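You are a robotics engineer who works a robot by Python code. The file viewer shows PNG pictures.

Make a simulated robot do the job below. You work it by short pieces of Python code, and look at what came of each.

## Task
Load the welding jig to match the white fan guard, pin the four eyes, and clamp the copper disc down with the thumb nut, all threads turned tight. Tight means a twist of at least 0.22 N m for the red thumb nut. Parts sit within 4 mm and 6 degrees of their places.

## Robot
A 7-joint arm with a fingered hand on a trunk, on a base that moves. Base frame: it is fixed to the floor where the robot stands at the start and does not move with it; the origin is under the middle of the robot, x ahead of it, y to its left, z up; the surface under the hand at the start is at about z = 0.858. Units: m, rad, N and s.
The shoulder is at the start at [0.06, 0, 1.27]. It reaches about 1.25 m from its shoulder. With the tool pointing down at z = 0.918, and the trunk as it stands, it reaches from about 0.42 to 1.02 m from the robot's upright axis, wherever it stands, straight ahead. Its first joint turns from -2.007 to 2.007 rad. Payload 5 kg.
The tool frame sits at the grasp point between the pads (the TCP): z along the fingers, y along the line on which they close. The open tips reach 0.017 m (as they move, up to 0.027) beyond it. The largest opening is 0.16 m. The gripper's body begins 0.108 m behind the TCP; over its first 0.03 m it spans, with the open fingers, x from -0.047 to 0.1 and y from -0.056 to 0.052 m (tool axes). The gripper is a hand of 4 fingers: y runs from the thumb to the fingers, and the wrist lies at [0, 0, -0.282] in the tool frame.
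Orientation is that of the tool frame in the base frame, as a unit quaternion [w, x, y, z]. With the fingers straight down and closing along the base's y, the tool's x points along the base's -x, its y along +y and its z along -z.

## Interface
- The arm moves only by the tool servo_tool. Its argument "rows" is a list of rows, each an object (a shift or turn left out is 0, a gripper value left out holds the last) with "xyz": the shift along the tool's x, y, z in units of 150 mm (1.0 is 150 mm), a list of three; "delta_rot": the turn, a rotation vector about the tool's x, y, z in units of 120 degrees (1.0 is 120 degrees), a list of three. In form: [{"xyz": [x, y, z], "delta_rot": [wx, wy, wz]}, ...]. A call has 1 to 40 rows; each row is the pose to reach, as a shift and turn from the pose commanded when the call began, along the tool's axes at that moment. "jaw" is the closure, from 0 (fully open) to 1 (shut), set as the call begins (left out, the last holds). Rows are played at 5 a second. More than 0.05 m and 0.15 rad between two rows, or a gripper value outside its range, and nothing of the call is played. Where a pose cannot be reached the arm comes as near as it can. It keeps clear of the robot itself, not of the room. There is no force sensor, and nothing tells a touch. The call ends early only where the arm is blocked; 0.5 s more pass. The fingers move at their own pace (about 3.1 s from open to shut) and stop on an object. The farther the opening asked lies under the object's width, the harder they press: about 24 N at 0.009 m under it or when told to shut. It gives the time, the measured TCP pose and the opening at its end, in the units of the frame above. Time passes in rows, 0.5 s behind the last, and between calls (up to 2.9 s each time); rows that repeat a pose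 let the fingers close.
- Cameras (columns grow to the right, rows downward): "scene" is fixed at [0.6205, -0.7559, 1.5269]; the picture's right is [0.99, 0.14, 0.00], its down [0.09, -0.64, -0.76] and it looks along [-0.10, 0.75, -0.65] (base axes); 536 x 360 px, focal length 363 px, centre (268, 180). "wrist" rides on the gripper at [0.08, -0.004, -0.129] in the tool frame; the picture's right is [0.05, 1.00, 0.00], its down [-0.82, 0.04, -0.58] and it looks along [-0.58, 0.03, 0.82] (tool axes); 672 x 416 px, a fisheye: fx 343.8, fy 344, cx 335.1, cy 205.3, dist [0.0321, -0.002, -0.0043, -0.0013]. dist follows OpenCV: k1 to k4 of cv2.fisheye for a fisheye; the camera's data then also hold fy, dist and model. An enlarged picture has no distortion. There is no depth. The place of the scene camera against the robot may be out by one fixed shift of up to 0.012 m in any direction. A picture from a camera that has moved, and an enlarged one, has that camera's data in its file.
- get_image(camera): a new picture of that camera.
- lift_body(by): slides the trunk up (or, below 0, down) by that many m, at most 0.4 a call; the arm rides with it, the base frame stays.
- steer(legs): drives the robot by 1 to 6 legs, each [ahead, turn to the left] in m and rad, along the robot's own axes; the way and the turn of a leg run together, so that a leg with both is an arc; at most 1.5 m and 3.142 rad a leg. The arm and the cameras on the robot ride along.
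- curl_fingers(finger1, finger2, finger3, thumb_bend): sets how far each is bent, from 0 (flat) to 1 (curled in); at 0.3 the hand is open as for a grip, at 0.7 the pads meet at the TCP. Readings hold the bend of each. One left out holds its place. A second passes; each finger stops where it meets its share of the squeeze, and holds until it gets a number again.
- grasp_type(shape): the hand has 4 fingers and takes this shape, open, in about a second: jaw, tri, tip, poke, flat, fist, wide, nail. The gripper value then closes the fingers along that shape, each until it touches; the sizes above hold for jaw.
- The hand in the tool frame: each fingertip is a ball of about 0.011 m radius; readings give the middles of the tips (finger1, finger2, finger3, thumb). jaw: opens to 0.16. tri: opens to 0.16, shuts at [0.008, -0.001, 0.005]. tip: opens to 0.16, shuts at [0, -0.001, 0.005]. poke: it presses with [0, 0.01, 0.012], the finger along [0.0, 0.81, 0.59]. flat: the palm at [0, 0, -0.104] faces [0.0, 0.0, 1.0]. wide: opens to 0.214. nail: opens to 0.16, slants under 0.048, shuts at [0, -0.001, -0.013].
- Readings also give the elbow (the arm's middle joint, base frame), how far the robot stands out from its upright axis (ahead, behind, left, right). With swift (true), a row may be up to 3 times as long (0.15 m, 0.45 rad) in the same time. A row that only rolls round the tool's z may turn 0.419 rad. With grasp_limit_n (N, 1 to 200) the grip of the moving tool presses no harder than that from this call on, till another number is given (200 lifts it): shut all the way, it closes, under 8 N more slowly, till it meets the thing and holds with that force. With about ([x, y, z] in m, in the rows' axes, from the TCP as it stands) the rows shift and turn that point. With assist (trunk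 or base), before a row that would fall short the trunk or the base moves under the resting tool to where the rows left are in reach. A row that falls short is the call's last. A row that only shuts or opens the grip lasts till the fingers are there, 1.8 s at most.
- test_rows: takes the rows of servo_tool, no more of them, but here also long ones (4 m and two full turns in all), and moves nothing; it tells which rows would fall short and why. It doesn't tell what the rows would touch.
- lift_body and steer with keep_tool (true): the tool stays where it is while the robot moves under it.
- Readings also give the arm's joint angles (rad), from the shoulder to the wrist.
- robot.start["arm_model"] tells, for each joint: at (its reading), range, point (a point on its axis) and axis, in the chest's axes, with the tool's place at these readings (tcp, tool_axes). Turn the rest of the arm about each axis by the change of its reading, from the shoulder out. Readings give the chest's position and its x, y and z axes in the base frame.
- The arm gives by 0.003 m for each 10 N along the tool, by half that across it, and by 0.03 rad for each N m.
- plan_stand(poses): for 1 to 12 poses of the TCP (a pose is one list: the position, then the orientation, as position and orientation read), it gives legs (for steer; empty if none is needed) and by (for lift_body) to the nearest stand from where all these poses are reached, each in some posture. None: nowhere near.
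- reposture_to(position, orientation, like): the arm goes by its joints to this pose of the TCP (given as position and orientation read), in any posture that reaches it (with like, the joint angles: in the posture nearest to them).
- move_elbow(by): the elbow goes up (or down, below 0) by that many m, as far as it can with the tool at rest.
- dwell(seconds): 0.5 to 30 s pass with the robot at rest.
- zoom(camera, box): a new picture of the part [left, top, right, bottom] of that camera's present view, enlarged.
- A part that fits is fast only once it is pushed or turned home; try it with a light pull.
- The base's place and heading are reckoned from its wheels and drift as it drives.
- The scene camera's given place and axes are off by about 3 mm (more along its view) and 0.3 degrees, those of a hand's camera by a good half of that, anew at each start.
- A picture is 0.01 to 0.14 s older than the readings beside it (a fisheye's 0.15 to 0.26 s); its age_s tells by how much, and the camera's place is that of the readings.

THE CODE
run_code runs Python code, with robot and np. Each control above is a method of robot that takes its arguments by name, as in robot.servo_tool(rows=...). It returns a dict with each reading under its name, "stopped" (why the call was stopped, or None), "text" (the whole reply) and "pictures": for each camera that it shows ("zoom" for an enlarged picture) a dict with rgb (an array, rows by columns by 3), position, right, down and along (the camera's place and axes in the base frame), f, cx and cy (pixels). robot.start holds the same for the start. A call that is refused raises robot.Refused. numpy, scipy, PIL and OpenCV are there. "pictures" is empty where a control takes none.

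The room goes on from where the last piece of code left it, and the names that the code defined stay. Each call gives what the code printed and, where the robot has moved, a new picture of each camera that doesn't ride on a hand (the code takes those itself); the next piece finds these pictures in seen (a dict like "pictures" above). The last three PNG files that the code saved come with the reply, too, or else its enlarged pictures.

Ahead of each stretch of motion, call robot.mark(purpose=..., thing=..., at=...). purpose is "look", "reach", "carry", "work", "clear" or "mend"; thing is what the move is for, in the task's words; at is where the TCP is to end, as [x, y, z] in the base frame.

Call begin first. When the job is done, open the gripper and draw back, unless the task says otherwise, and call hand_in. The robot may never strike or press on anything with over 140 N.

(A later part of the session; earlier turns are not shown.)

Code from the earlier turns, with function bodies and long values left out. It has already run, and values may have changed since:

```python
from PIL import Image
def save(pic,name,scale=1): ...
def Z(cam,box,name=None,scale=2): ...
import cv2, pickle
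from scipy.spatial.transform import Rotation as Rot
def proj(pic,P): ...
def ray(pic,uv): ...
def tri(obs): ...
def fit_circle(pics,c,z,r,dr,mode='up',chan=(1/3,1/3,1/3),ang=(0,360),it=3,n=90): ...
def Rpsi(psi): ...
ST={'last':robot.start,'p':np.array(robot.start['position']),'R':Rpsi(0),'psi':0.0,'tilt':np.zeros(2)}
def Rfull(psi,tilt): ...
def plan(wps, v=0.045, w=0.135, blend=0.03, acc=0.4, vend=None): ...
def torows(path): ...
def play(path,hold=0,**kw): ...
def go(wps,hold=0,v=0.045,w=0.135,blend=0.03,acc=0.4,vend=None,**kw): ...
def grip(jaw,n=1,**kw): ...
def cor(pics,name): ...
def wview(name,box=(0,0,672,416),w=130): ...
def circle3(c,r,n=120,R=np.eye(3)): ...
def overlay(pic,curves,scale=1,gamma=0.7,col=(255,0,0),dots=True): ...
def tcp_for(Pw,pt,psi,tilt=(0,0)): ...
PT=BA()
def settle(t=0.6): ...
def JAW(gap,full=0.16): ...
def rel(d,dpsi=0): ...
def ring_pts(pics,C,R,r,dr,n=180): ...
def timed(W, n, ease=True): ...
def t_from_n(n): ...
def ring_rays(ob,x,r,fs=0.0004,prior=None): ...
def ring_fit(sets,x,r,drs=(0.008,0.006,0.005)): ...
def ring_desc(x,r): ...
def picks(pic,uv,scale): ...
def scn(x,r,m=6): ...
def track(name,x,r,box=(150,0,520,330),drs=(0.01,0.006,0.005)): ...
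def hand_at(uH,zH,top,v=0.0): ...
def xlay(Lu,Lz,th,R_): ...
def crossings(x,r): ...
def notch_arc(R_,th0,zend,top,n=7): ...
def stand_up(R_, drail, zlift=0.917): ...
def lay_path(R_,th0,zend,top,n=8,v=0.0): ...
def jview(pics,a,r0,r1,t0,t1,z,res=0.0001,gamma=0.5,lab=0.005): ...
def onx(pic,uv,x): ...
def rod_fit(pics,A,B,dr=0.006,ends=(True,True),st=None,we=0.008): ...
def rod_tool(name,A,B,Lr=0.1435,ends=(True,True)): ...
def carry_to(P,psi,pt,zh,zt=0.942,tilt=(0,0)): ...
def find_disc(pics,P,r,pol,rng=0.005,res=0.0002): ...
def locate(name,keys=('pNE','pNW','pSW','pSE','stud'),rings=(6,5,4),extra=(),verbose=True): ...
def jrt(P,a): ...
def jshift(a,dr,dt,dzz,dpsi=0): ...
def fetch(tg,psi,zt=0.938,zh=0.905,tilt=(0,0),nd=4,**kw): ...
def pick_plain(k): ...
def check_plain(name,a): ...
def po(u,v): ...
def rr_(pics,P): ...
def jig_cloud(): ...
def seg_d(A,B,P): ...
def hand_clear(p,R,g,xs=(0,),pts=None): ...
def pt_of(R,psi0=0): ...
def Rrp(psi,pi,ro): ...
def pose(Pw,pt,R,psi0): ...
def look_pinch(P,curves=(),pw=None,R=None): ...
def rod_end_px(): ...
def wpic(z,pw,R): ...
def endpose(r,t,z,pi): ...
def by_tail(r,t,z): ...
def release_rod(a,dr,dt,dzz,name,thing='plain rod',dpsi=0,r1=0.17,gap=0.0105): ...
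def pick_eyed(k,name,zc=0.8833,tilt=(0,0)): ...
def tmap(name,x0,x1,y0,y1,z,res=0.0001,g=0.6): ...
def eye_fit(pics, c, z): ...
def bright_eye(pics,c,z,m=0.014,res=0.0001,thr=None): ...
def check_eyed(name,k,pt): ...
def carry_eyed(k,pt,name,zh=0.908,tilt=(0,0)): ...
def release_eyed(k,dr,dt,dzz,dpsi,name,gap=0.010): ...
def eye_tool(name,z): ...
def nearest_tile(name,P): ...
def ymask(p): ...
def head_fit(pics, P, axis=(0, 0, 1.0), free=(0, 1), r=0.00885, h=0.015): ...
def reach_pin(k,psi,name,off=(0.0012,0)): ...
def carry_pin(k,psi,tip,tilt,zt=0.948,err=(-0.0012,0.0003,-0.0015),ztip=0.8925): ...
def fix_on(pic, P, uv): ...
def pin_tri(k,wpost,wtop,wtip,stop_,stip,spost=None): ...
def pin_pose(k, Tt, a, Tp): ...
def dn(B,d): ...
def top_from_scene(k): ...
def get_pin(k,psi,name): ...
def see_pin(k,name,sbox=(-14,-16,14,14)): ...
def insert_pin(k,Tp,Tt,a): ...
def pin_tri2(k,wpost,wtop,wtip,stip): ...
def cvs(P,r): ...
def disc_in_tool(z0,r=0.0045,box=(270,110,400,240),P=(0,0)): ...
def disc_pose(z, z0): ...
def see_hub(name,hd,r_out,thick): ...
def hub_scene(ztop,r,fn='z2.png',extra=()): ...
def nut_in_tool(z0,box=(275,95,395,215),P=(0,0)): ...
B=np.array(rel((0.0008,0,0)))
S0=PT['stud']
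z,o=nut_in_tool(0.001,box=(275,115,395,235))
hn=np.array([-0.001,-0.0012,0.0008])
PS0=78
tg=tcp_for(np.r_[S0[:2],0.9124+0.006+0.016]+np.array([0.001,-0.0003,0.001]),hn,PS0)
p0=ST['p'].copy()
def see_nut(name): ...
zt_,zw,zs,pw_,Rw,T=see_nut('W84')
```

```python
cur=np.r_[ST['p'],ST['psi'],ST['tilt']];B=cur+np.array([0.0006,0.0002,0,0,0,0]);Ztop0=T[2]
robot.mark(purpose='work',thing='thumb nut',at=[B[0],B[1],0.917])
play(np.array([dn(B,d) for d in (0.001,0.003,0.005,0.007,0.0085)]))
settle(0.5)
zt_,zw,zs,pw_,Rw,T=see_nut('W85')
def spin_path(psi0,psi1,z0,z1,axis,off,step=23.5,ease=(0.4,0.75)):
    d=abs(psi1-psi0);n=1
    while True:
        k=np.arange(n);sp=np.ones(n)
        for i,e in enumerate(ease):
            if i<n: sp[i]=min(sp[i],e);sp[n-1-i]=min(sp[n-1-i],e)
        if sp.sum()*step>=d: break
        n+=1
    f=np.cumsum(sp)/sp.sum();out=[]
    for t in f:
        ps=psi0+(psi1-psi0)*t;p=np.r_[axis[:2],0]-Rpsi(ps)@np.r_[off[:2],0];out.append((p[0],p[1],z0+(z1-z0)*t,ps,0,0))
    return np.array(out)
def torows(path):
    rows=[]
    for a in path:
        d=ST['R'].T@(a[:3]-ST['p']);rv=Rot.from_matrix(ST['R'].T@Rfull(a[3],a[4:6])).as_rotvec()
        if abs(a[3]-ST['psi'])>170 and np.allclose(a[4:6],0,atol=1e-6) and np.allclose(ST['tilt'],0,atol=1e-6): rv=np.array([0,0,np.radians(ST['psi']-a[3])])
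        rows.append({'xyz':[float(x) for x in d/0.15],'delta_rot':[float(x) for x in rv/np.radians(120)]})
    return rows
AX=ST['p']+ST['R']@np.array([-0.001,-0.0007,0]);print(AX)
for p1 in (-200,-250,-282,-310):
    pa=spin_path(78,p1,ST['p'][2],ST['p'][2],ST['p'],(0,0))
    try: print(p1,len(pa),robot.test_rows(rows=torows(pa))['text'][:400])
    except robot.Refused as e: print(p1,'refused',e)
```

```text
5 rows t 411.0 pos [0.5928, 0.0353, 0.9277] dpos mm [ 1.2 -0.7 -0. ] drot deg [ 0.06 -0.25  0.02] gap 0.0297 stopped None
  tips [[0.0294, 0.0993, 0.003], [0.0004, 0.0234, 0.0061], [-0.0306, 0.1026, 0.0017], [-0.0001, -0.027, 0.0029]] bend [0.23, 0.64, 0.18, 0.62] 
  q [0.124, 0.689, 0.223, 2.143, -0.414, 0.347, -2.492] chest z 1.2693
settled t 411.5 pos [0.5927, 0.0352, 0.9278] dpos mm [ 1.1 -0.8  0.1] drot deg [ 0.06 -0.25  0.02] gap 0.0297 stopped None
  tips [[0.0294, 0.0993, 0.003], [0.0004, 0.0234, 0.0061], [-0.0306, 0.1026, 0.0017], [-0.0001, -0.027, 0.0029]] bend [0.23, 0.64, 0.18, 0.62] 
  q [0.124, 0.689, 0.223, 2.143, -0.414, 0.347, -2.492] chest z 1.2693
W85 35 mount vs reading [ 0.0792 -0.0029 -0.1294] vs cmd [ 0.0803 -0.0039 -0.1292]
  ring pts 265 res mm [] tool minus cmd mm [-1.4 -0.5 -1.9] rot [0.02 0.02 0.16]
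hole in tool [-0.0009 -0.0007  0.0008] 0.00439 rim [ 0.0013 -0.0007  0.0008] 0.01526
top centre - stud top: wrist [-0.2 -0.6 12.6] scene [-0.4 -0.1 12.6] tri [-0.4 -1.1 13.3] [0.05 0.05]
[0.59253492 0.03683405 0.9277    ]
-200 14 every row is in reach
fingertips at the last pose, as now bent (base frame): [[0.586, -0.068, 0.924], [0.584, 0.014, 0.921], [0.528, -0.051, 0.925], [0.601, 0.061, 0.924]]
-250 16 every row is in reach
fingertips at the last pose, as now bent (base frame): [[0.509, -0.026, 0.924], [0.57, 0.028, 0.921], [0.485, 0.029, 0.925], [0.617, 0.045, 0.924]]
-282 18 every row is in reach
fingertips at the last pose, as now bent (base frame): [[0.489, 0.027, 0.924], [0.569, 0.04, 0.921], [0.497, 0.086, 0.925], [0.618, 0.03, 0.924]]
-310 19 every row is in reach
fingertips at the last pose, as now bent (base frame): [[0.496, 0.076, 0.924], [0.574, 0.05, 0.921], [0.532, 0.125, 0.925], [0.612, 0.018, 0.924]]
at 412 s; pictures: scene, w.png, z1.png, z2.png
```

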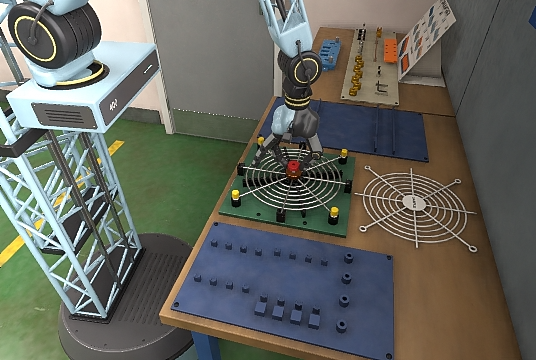

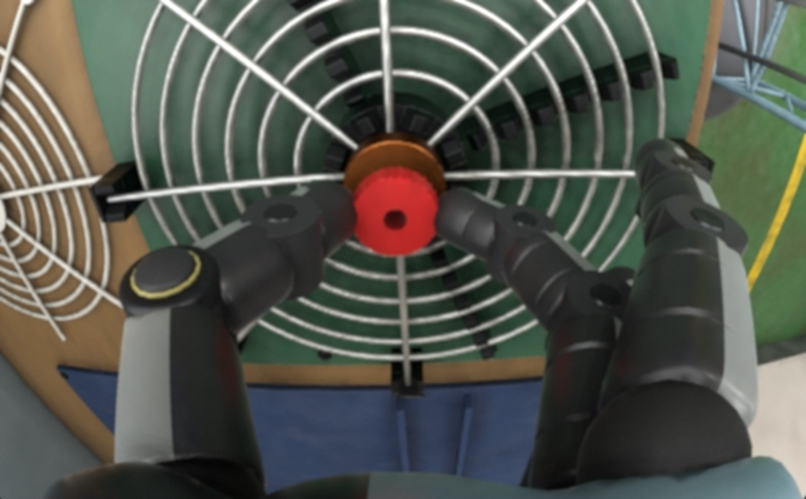

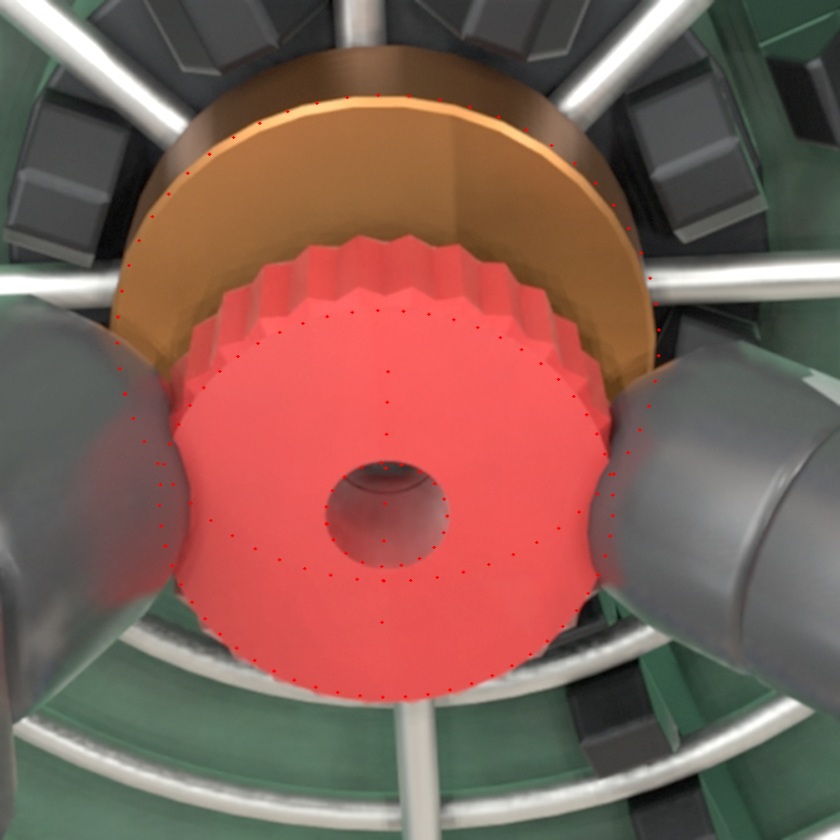

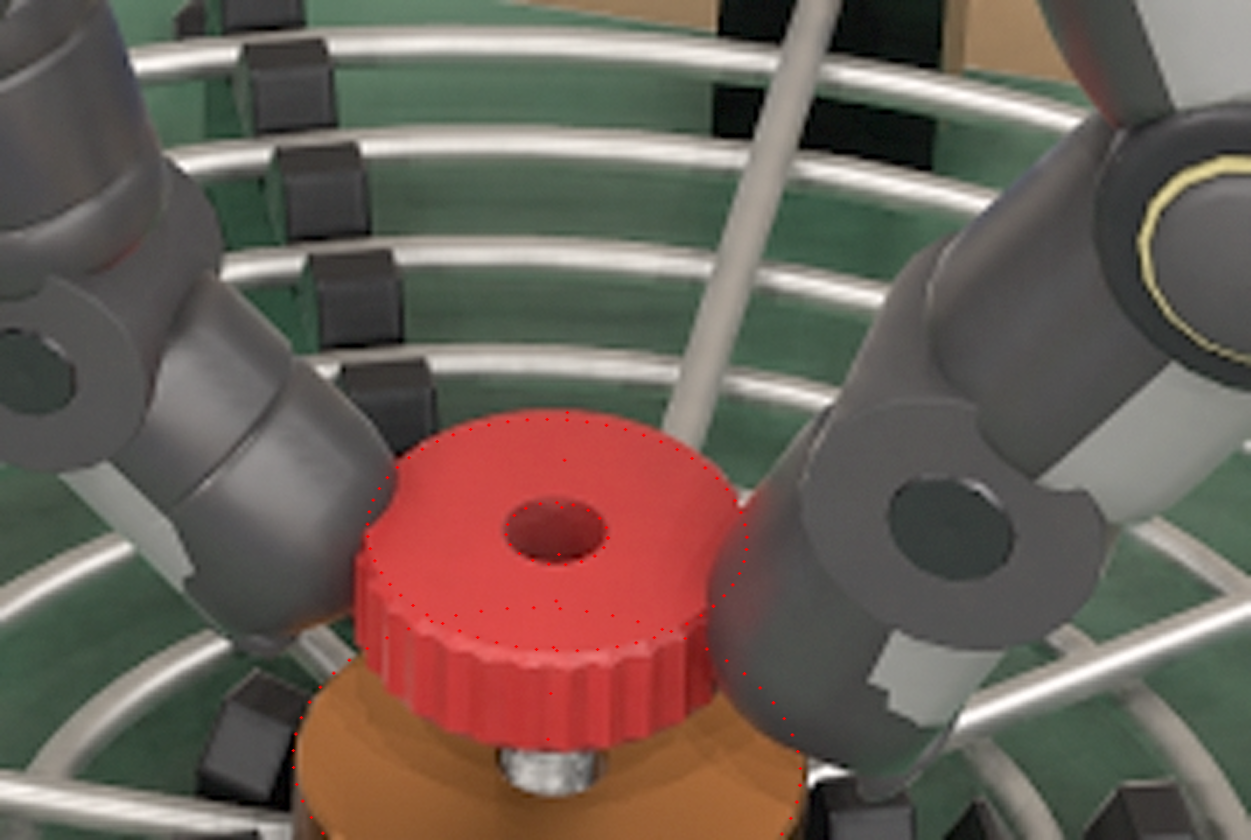

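```python
B=B+np.array([0.0003,0.0010,0,0,0,0])
play(np.array([dn(B,d) for d in (0.009,0.0105,0.012)]))
settle(0.5)
zt_,zw,zs,pw_,Rw,T=see_nut('W86')
```

```text
3 rows t 412.5 pos [0.5923, 0.0372, 0.9226] dpos mm [ 0.4  0.2 -1.6] drot deg [-0.11 -0.23  0.18] gap 0.0295 stopped None
  tips [[0.0294, 0.0993, 0.003], [0.0004, 0.0234, 0.0061], [-0.0298, 0.1082, -0.0006], [0.0005, -0.0266, 0.0042]] bend [0.23, 0.64, 0.15, 0.62] 
  q [0.119, 0.698, 0.218, 2.14, -0.415, 0.342, -2.487] chest z 1.2692
settled t 413.0 pos [0.5923, 0.0371, 0.9227] dpos mm [ 0.4  0.1 -1.5] drot deg [-0.11 -0.23  0.18] gap 0.0295 stopped None
  tips [[0.0294, 0.0993, 0.003], [0.0004, 0.0234, 0.0061], [-0.0298, 0.1082, -0.0006], [0.0005, -0.0266, 0.0042]] bend [0.23, 0.64, 0.15, 0.62] 
  q [0.119, 0.698, 0.218, 2.14, -0.415, 0.344, -2.487] chest z 1.2692
W86 35 mount vs reading [ 0.0798 -0.0037 -0.1299] vs cmd [ 0.0802 -0.004  -0.1281]
  ring pts 258 res mm [] tool minus cmd mm [-1.2 -0.4 -2.9] rot [-0.08  0.02  0.24]
hole in tool [-0.0007 -0.0007  0.0008] 0.00434 rim [-0.     -0.0009  0.0008] 0.01638
top centre - stud top: wrist [0.2 0.3 8.1] scene [0.1 0.8 8.1] tri [ 0.1 -0.1  8.7] [0. 0.]
at 413 s; pictures: scene, w.png, z1.png, z2.png
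```

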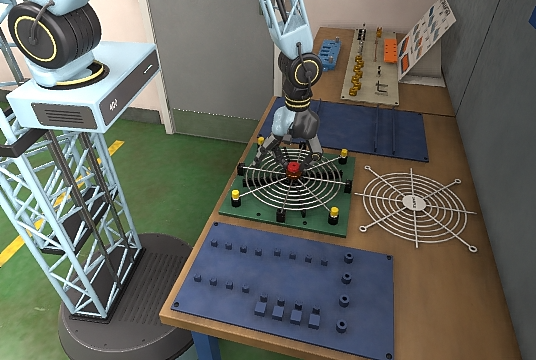

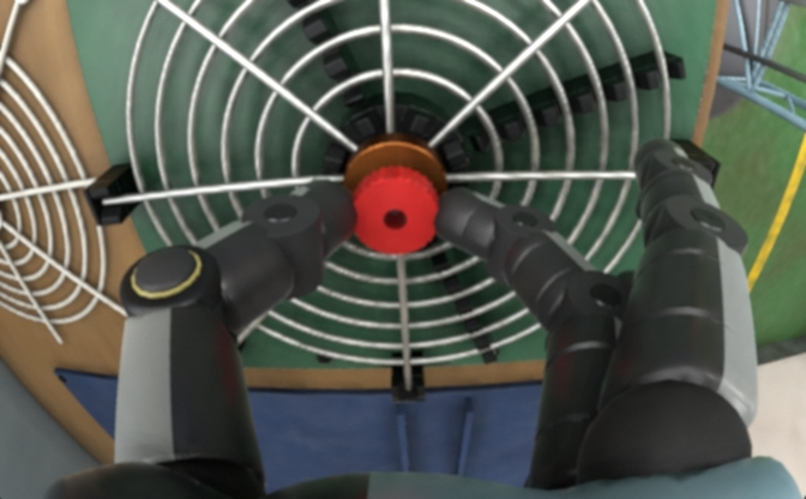

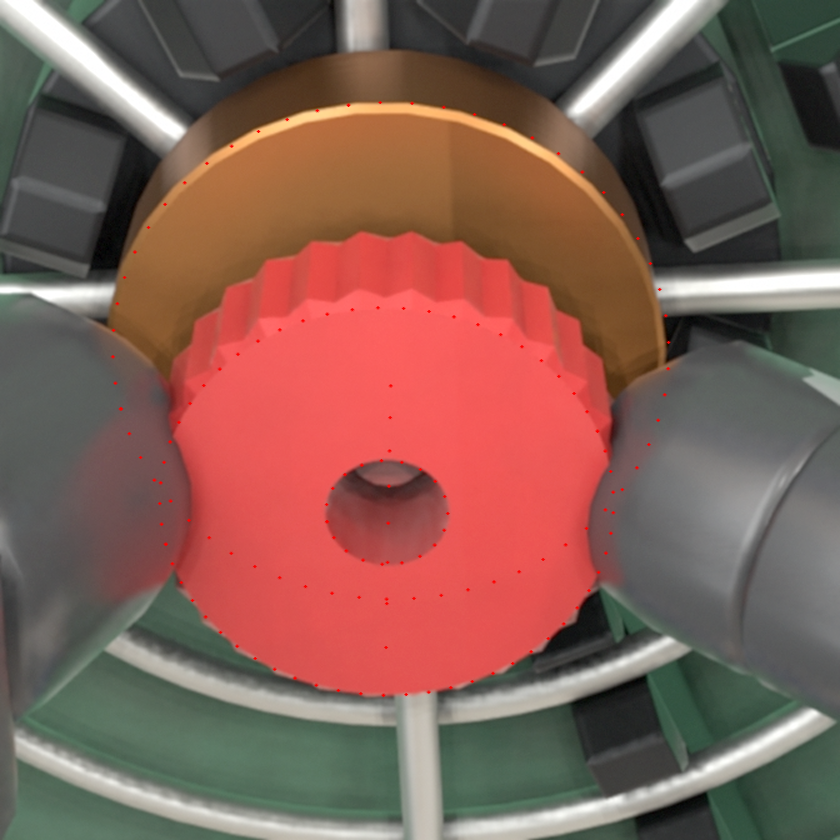

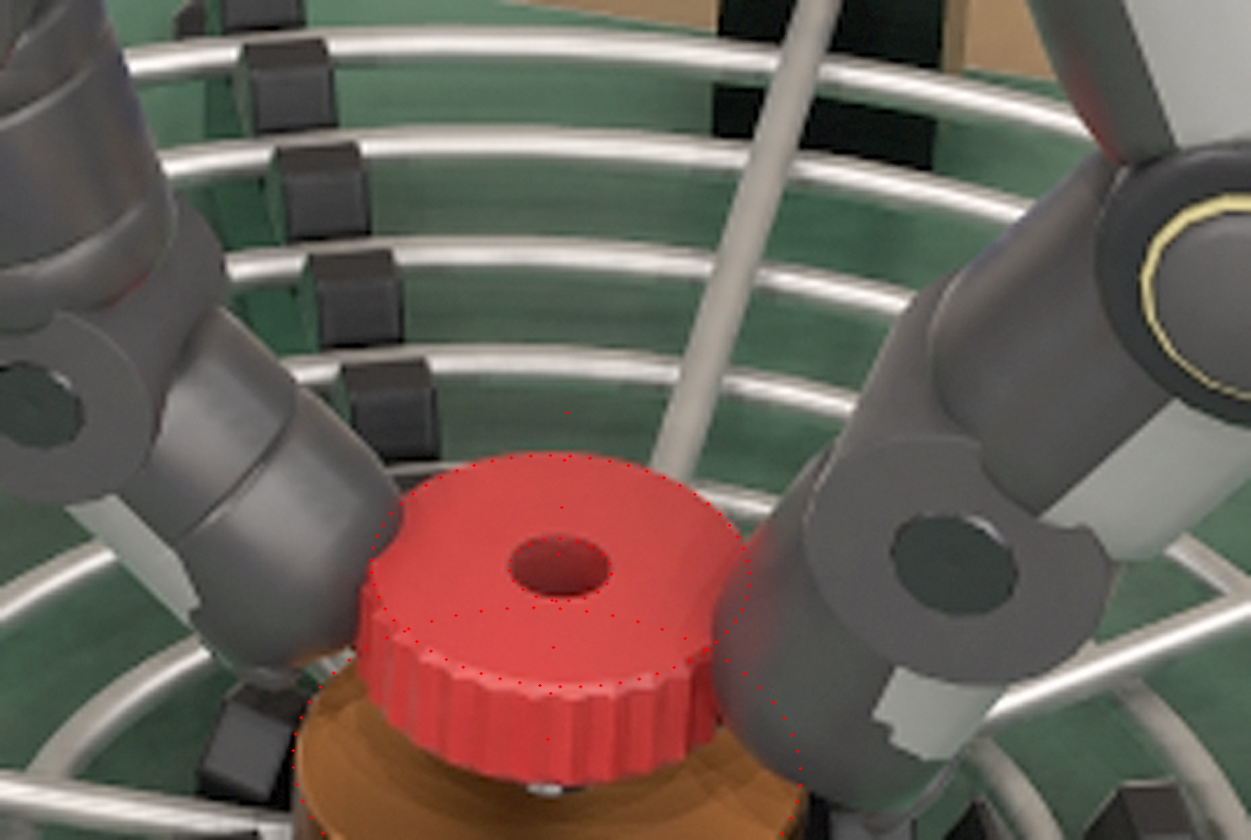

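```python
play(np.array([dn(B,d) for d in (0.013,0.0145,0.0155)]))
settle(0.5)
zt_,zw,zs,pw_,Rw,T=see_nut('W87')
```

```text
3 rows t 413.8 pos [0.591, 0.0366, 0.9213] dpos mm [-0.9 -0.4  0.6] drot deg [-0.11 -0.23  0.18] gap 0.0296 stopped None
  tips [[0.0294, 0.0993, 0.003], [0.0001, 0.0234, 0.0047], [-0.0298, 0.1082, -0.0006], [0.0005, -0.0266, 0.0042]] bend [0.23, 0.64, 0.15, 0.62] 
  q [0.117, 0.7, 0.218, 2.14, -0.417, 0.34, -2.485] chest z 1.2694
settled t 414.3 pos [0.591, 0.0366, 0.9214] dpos mm [-0.9 -0.4  0.7] drot deg [ 0.06 -0.25  0.18] gap 0.0296 stopped None
  tips [[0.0294, 0.0993, 0.003], [0.0001, 0.0234, 0.0047], [-0.0298, 0.1082, -0.0006], [0.0005, -0.0266, 0.0042]] bend [0.23, 0.64, 0.15, 0.62] 
  q [0.117, 0.7, 0.218, 2.14, -0.417, 0.34, -2.485] chest z 1.2693
W87 35 mount vs reading [ 0.0789 -0.0053 -0.1293] vs cmd [ 0.0801 -0.0041 -0.1297]
  ring pts 225 res mm [] tool minus cmd mm [-1.3 -0.3 -0. ] rot [0.11 0.04 0.21]
hole in tool [-0.0012 -0.0007  0.0008] 0.00436 rim [ 0.0009 -0.0009  0.0008] 0.0152
top centre - stud top: wrist [0.2 0.9 7.4] scene [0.1 1.6 7.4] tri [0.1 0.2 8.5] [0. 0.]
at 414 s; pictures: scene, w.png, z1.png, z2.png
```

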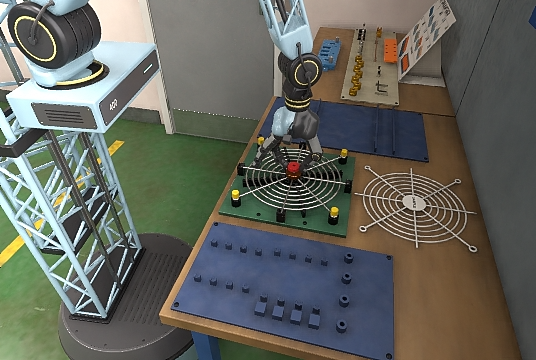

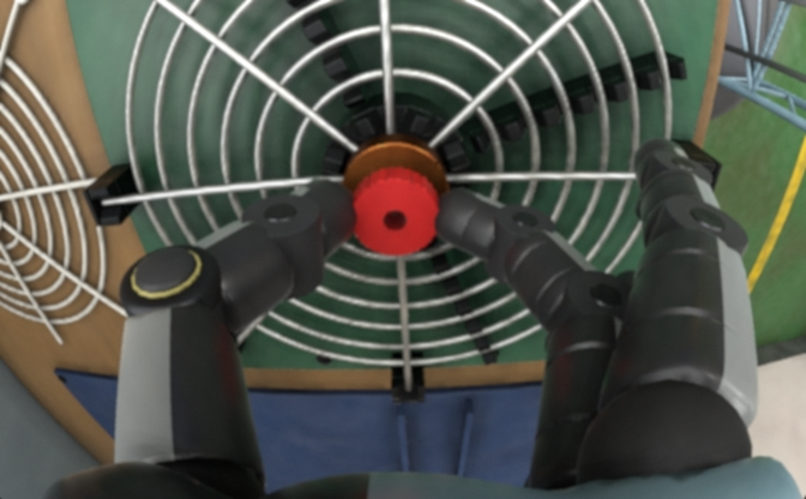

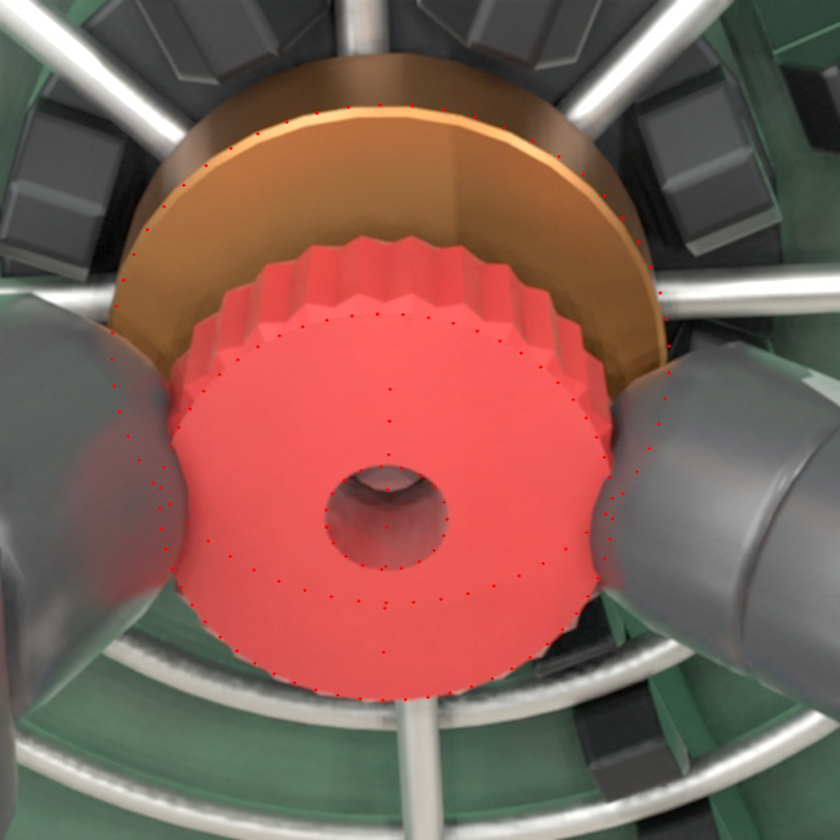

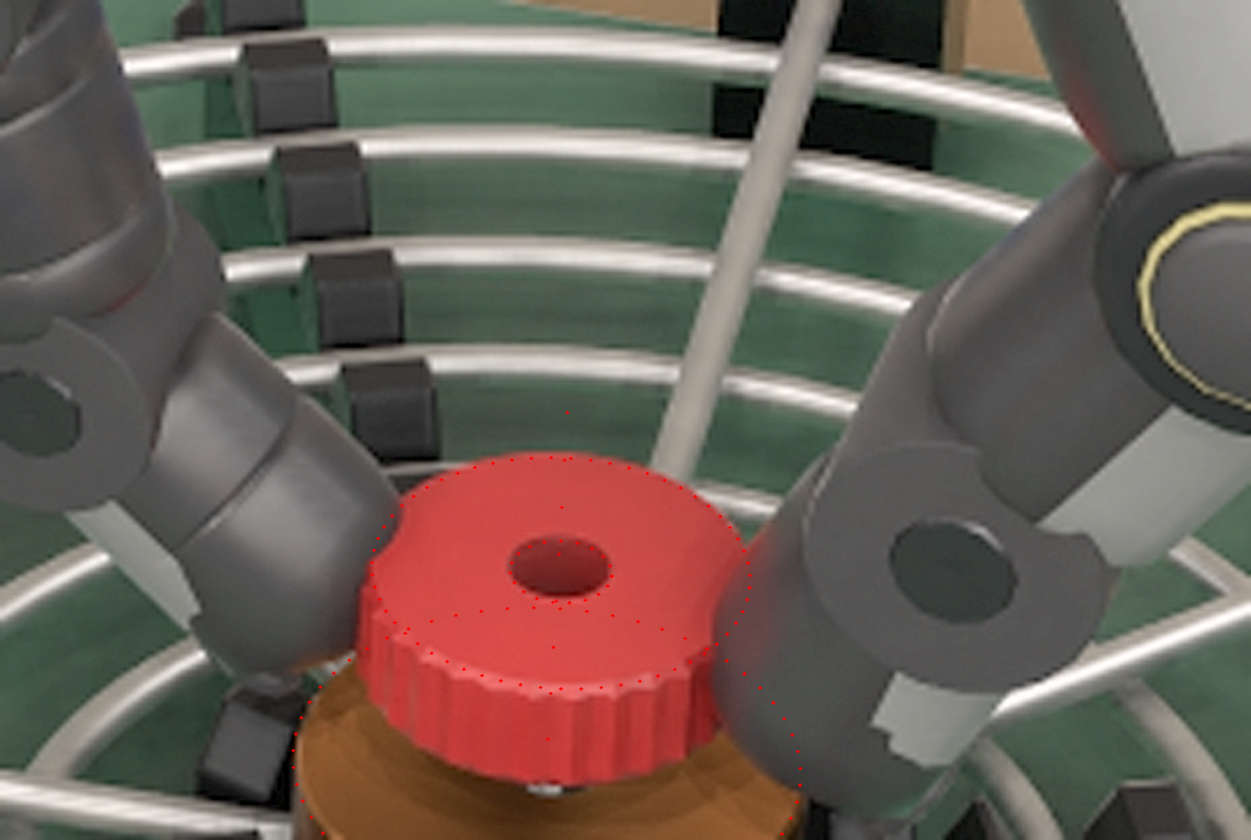

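```python
AX=np.array([0.5927,0.0374]);off=np.array([-0.001,-0.0007])
robot.mark(purpose='work',thing='thumb nut',at=[AX[0],AX[1],0.92])
def spin(psi1,z1,off=off,**kw):
    pa=spin_path(ST['psi'],psi1,ST['p'][2],z1,AX,off)
    try: return play(pa,**kw)
    except robot.Refused as e:
        print('refused',e);raise
r=spin(-282,ST['p'][2]-0.0004)
print(r['text'])
settle(0.5)
zt_,zw,zs,pw_,Rw,T=see_nut('W88')
```

```text
18 rows t 418.4 pos [0.5917, 0.0363, 0.9216] dpos mm [-0.1 -0.3  1.3] drot deg [ 0.13 -0.34  0.34] gap 0.0296 stopped None
  tips [[0.0294, 0.0993, 0.003], [0.0001, 0.0234, 0.0047], [-0.0298, 0.1082, -0.0006], [0.0005, -0.0266, 0.0042]] bend [0.23, 0.64, 0.15, 0.63] 
  q [-0.846, 1.016, -0.969, 2.145, 1.326, 0.81, 2.332] chest z 1.2704
time_s: 418.4
position: [0.5917, 0.0363, 0.9216]
orientation: [0.003, -0.627, 0.779, 0.001]
finger_gap: 0.0296
shape: tip
bend: [0.23, 0.64, 0.15, 0.63]
fingertips: [[0.0294, 0.0993, 0.003], [0.0001, 0.0234, 0.0047], [-0.0298, 0.1082, -0.0006], [0.0005, -0.0266, 0.0042]]
joint angles: [-0.846, 1.016, -0.969, 2.145, 1.326, 0.81, 2.332]
elbow: [0.3751, 0.3039, 1.5115]
joints allow a turn about the tool's z of: [0.698, -6.283]
trunk travel left (down, up): [-0.625, 0.365]
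robot x, y, heading: [0.0015, 0.0032, -0.007]
stands out: [0.674, 0.31, 0.398, 0.35]
chest position: [0.0002, -0.0009, 1.2704]
chest axes: [[1.0, 0.0, 0.0], [0.0, 1.0, 0.0], [0.0, 0.0, 1.0]]
settled t 418.9 pos [0.5917, 0.0364, 0.9216] dpos mm [-0.1 -0.2  1.3] drot deg [ 0.38 -0.28  0.34] gap 0.0296 stopped None
  tips [[0.0294, 0.0993, 0.003], [0.0001, 0.0234, 0.0047], [-0.0298, 0.1082, -0.0006], [0.0005, -0.0266, 0.0042]] bend [0.23, 0.64, 0.15, 0.63] 
  q [-0.846, 1.016, -0.969, 2.145, 1.326, 0.81, 2.33] chest z 1.2704
W88 35 mount vs reading [ 0.0798 -0.0044 -0.1276] vs cmd [ 0.0806 -0.003  -0.1285]
  ring pts 200 res mm [] tool minus cmd mm [-1.5 -0.4 -1. ] rot [ 0.33 -0.13  0.4 ]
hole in tool [-0.0016 -0.001   0.0008] 0.00436 rim [-0.0009 -0.001   0.0008] 0.0165
top centre - stud top: wrist [0.2 0.7 6.1] scene [0.  1.7 6.1] tri [ 0.  -0.1  7.5] [0.06 0.06]
at 419 s; pictures: scene, w.png, z1.png, z2.png
```

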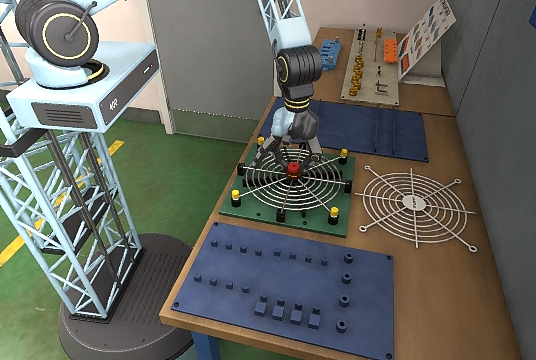

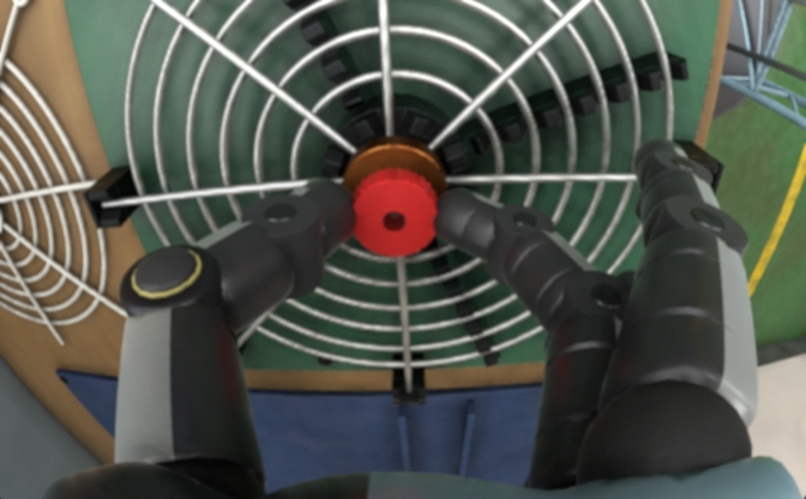

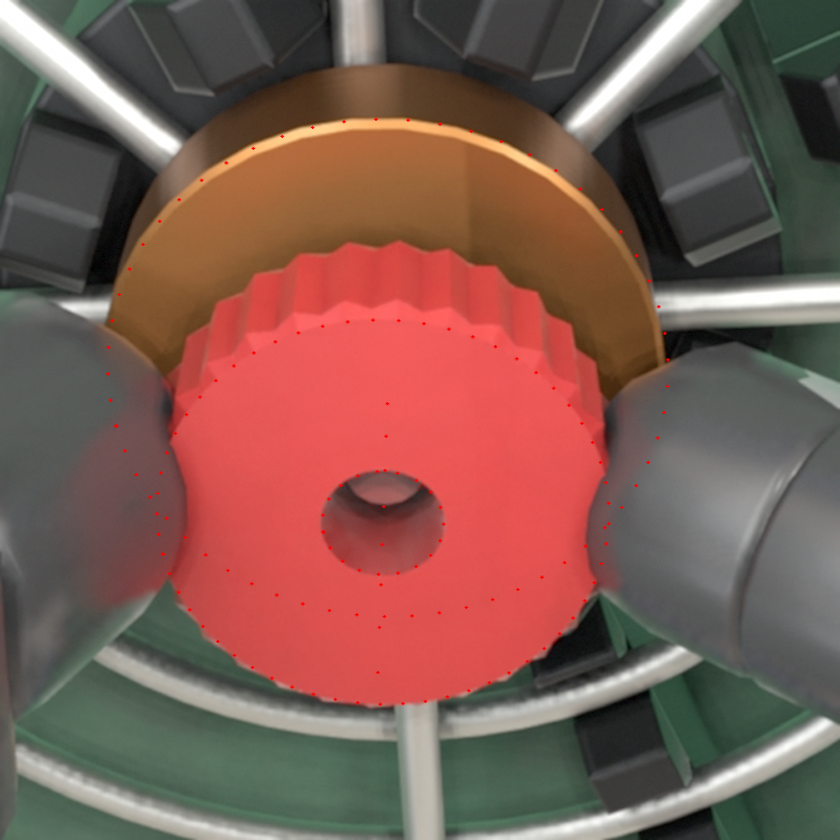

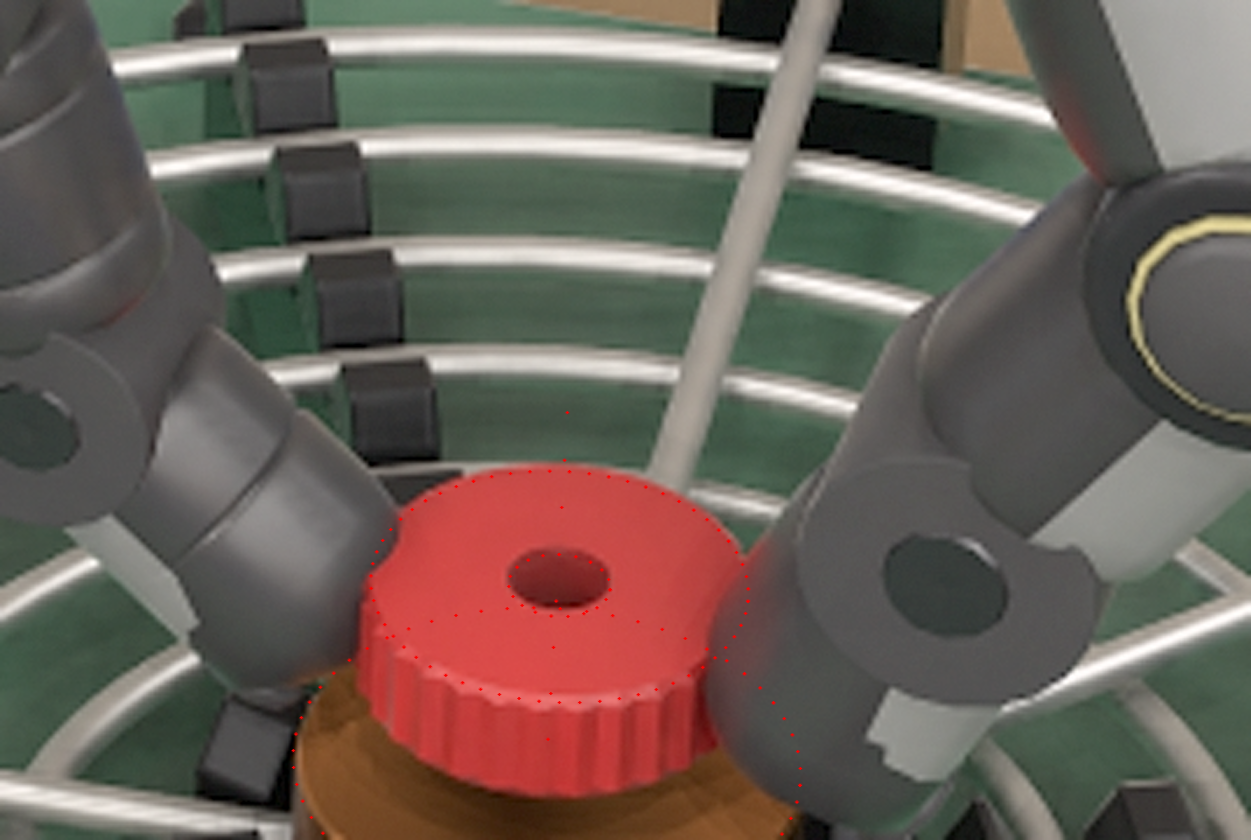

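```python
NZ=[]
def nut_scene(tag):
    s=robot.get_image(camera='scene')['pictures']['scene'];u=proj(s,S0+[0,0,-0.002])
    zs=cor([Z('scene',[int(u[0]-13),int(u[1]-9),int(u[0]+13),int(u[1]+9)])],'S')[0]
    z0=NZ[-1][1] if NZ else 0.92
    o=fit_circle([zs],S0,z0,0.016,0.003,'up',chan=(-0.5,0.5,0),ang=(60,135),n=60,it=1)
    h=fit_circle([zs],S0,z0,0.0043,0.0025,'up',chan=(0.6,0.2,0.2))
    d=ray(zs,proj(zs,h[0]));t=((S0[:2]-zs['position'][:2])@d[:2])/(d[:2]@d[:2]);zt=zs['position'][2]+t*d[2]
    NZ.append((tag,zt,zs));print(tag,'nut top z',round(zt,5),'hole r',round(h[1],5),'fit',round(h[3],2));return zs
def stroke(ztop,tag,psi0=78,psi1=-282,lim=20,wait=0,drop=0.00125):
    robot.mark(purpose='work',thing='thumb nut',at=[AX[0],AX[1],ztop+0.001])
    grip(JAW(0.044),1)
    o0=np.array([0,-0.0003])
    spin(psi0,ztop+0.0022,off=o0)
    r=grip(1.0,2+wait,grasp_limit_n=lim);assert 0.026<r['finger_gap']<0.036
    spin(psi1,ztop+0.0022-drop,off=o0)
    return nut_scene(tag)
nut_scene('turn1')
za=stroke(NZ[-1][1],'turn2')
zb=stroke(NZ[-1][1],'turn3')
Image.fromarray(np.hstack([q[2]['rgb'] for q in NZ[-3:]])).save('z1.png')
zt_,h=nut_in_tool(0.001,box=(270,105,400,235));save(zt_,'z2.png',1.2);print(h)
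```

```text
turn1 nut top z 0.91981 hole r 0.00437 fit 1.0
1 rows t 420.4 pos [0.591, 0.0353, 0.9192] dpos mm [-0.8 -1.3 -1.1] drot deg [ 0.13 -0.34 -0.07] gap 0.0456 stopped None
  tips [[0.0297, 0.1233, -0.0128], [0.0, 0.0322, 0.0059], [-0.03, 0.1211, -0.0101], [-0.0006, -0.035, 0.0036]] bend [0.03, 0.59, 0.04, 0.59] 
  q [-0.845, 1.016, -0.967, 2.145, 1.328, 0.808, 2.325] chest z 1.2704
18 rows t 424.8 pos [0.5926, 0.0362, 0.9214] dpos mm [ 0.2 -1.3 -0.6] drot deg [-0.16  0.02 -0.07] gap 0.0454 stopped None
  tips [[0.0301, 0.1243, -0.0151], [0.0, 0.0322, 0.0059], [-0.0301, 0.124, -0.0154], [-0.0006, -0.035, 0.0036]] bend [0.02, 0.59, 0.02, 0.59] 
  q [0.087, 0.696, 0.183, 2.14, -0.365, 0.335, -2.532] chest z 1.27
2 rows t 427.1 pos [0.5925, 0.0358, 0.9212] dpos mm [ 0.1 -1.7 -0.8] drot deg [-0.23  0.11  0.34] gap 0.0289 stopped None
  tips [[0.0294, 0.0954, 0.0039], [-0.0001, 0.0237, 0.0066], [-0.0296, 0.0951, 0.0043], [0.0, -0.0268, 0.0031]] bend [0.26, 0.64, 0.27, 0.63] 
  q [0.087, 0.696, 0.183, 2.138, -0.363, 0.337, -2.531] chest z 1.27
18 rows t 431.3 pos [0.5925, 0.0363, 0.9197] dpos mm [ 0.1 -1.2 -1.1] drot deg [-0.23  0.11  0.25] gap 0.0289 stopped None
  tips [[0.0294, 0.0953, 0.0048], [-0.0002, 0.0229, 0.0061], [-0.0299, 0.0942, 0.0054], [0.0, -0.0268, 0.0031]] bend [0.26, 0.64, 0.27, 0.62] 
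  q [-0.853, 1.023, -0.977, 2.138, 1.312, 0.82, 2.344] chest z 1.2698
turn2 nut top z 0.9186 hole r 0.00436 fit 1.0
1 rows t 432.8 pos [0.5934, 0.0371, 0.9225] dpos mm [ 1.  -0.4  1.7] drot deg [-0.07  0.09 -0.07] gap 0.045 stopped None
  tips [[0.0293, 0.1228, -0.0131], [0.0, 0.0329, 0.0055], [-0.0295, 0.1243, -0.0139], [-0.0003, -0.0353, 0.0043]] bend [0.04, 0.59, 0.03, 0.59] 
  q [-0.855, 1.021, -0.979, 2.138, 1.311, 0.82, 2.34] chest z 1.2699
18 rows t 437.1 pos [0.5926, 0.0372, 0.9198] dpos mm [ 0.2 -0.3 -1. ] drot deg [ 0.02  0.16 -0.07] gap 0.0447 stopped None
  tips [[0.03, 0.1243, -0.015], [0.0, 0.0329, 0.0055], [-0.0299, 0.125, -0.015], [-0.0003, -0.0353, 0.0043]] bend [0.02, 0.59, 0.01, 0.59] 
  q [0.07, 0.696, 0.166, 2.14, -0.335, 0.332, -2.559] chest z 1.2702
2 rows t 438.7 pos [0.5921, 0.0376, 0.921] dpos mm [-0.3  0.1  0.2] drot deg [-0.14  0.18  0.34] gap 0.0297 stopped None
  tips [[0.0305, 0.1153, -0.0076], [0.0002, 0.0239, 0.0058], [-0.0302, 0.1141, -0.0072], [0.0001, -0.0263, 0.0044]] bend [0.1, 0.64, 0.1, 0.63] 
  q [0.07, 0.698, 0.164, 2.138, -0.333, 0.33, -2.555] chest z 1.2702
18 rows t 443.1 pos [0.5933, 0.0372, 0.9187] dpos mm [ 0.9 -0.3 -0.8] drot deg [-0.25 -0.06  0.02] gap 0.0294 stopped None
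  tips [[0.0299, 0.0972, 0.0038], [0.0002, 0.0239, 0.0058], [-0.0299, 0.1028, 0.002], [0.0001, -0.0263, 0.0044]] bend [0.25, 0.64, 0.18, 0.63] 
  q [-0.855, 1.031, -0.983, 2.136, 1.323, 0.829, 2.337] chest z 1.2702
turn3 nut top z 0.91733 hole r 0.00434 fit 1.0
(array([-0.00025224,  0.00004117,  0.001     ]), np.float64(0.004335543104436599), np.float64(1.7154937097750653e-05), np.float64(0.9666666666666667))
at 443 s; pictures: scene, z1.png, z2.png
```

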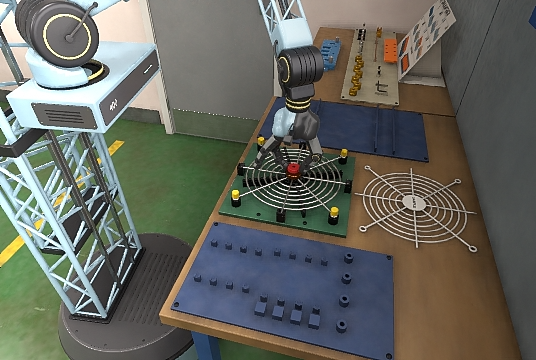

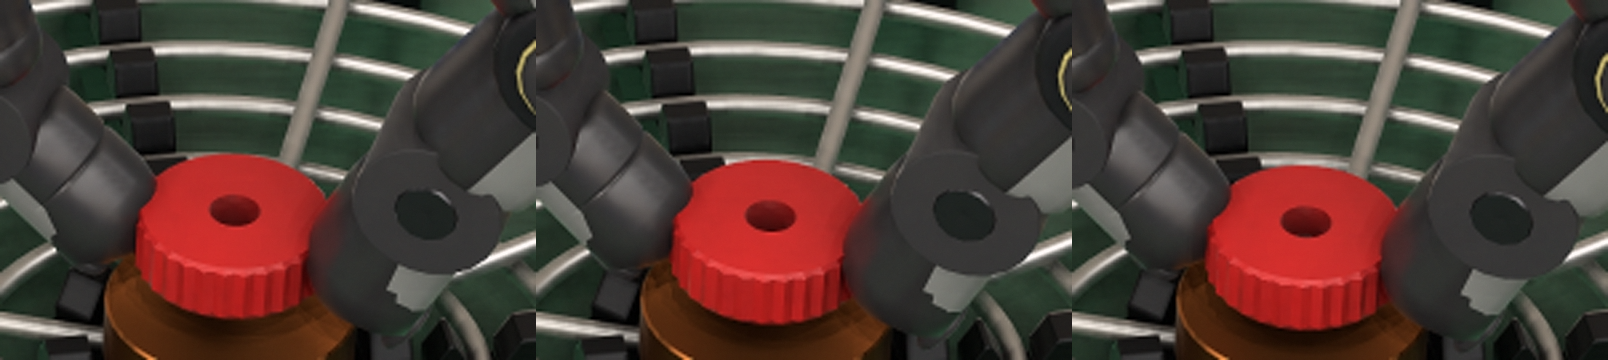

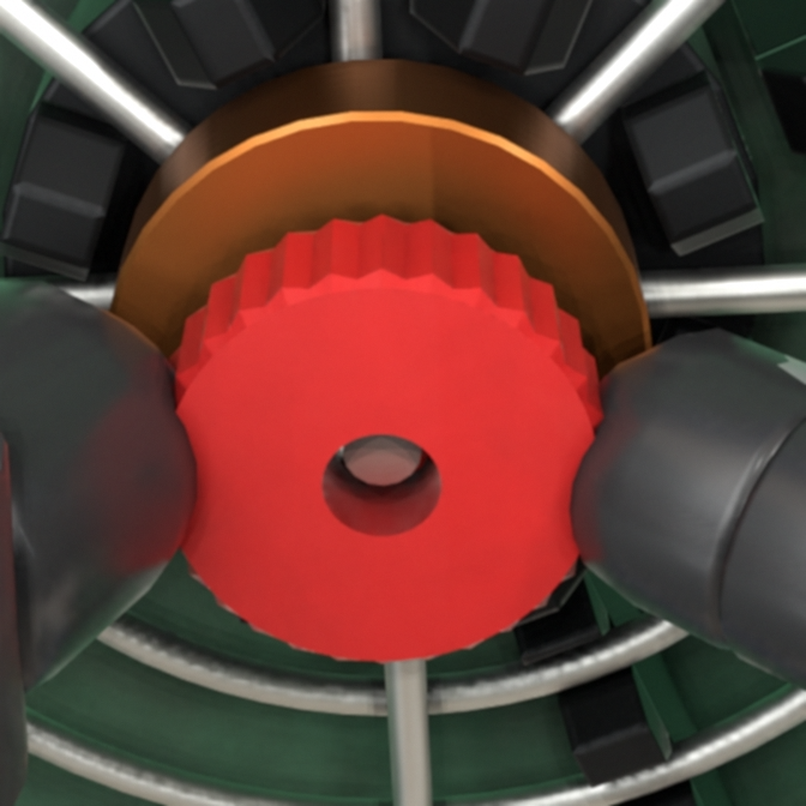

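```python
zc=stroke(NZ[-1][1]-0.0003,'turn4',lim=200,wait=1)
print(ST['last']['text'])
Image.fromarray(np.hstack([cv2.resize(q[2]['rgb'],None,fx=1.3,fy=1.3,interpolation=cv2.INTER_CUBIC) for q in NZ[-2:]])).save('z1.png')
zt_,h=nut_in_tool(0.001,box=(270,105,400,235));save(zt_,'z2.png',1.2);print(h)
```

```text
1 rows t 444.7 pos [0.5921, 0.0358, 0.9193] dpos mm [-0.3 -1.7 -0.2] drot deg [-0.09 -0.07  0.02] gap 0.044 stopped None
  tips [[0.0306, 0.1224, -0.0125], [0.0, 0.0321, 0.0055], [-0.0299, 0.1203, -0.0102], [-0.0005, -0.035, 0.0032]] bend [0.02, 0.59, 0.06, 0.59] 
  q [-0.855, 1.03, -0.983, 2.138, 1.325, 0.827, 2.334] chest z 1.2702
18 rows t 449.0 pos [0.5916, 0.0359, 0.9192] dpos mm [-0.8 -1.6 -0. ] drot deg [-0.16  0.02 -0.14] gap 0.044 stopped None
  tips [[0.0298, 0.1218, -0.0118], [0.0, 0.0321, 0.0055], [-0.0301, 0.1246, -0.0154], [-0.0005, -0.035, 0.0032]] bend [0.03, 0.59, 0.01, 0.59] 
  q [0.056, 0.698, 0.148, 2.14, -0.305, 0.326, -2.587] chest z 1.2701
3 rows t 450.9 pos [0.5921, 0.0363, 0.9186] dpos mm [-0.3 -1.2 -0.6] drot deg [-0.16  0.02  0.02] gap 0.028 stopped None
  tips [[0.0295, 0.1029, 0.0005], [0.0, 0.0224, 0.0054], [-0.0299, 0.106, -0.0016], [-0.0006, -0.0275, 0.0022]] bend [0.2, 0.64, 0.17, 0.62] 
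  q [0.058, 0.7, 0.15, 2.138, -0.304, 0.328, -2.587] chest z 1.2701
18 rows t 455.1 pos [0.5916, 0.0367, 0.919] dpos mm [-0.8 -0.8  1. ] drot deg [-0.23  0.11 -0.14] gap 0.0273 stopped None
  tips [[0.0303, 0.0946, 0.0048], [0.0, 0.0224, 0.0054], [-0.0298, 0.0954, 0.0058], [0.0001, -0.0278, 0.0039]] bend [0.27, 0.64, 0.27, 0.63] 
  q [-0.859, 1.037, -0.984, 2.136, 1.325, 0.831, 2.335] chest z 1.2698
turn4 nut top z 0.91613 hole r 0.00434 fit 1.0
time_s: 455.1
position: [0.5916, 0.0367, 0.919]
orientation: [-0.002, -0.63, 0.776, 0.001]
finger_gap: 0.0273
shape: tip
bend: [0.27, 0.64, 0.27, 0.63]
fingertips: [[0.0303, 0.0946, 0.0048], [0.0, 0.0224, 0.0054], [-0.0298, 0.0954, 0.0058], [0.0001, -0.0278, 0.0039]]
joint angles: [-0.859, 1.037, -0.984, 2.136, 1.325, 0.831, 2.335]
elbow: [0.3754, 0.3105, 1.5043]
joints allow a turn about the tool's z of: [0.698, -6.283]
trunk travel left (down, up): [-0.625, 0.365]
robot x, y, heading: [0.0015, 0.0032, -0.007]
stands out: [0.675, 0.31, 0.406, 0.35]
chest position: [-0.0008, -0.0005, 1.2698]
chest axes: [[1.0, 0.0, 0.0], [0.0, 1.0, -0.0002], [0.0, 0.0002, 1.0]]
(array([-0.00074145, -0.00096234,  0.001     ]), np.float64(0.0043368320305580505), np.float64(2.920268414495497e-05), np.float64(0.9444444444444444))
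at 455 s; pictures: scene, z1.png, z2.png
```

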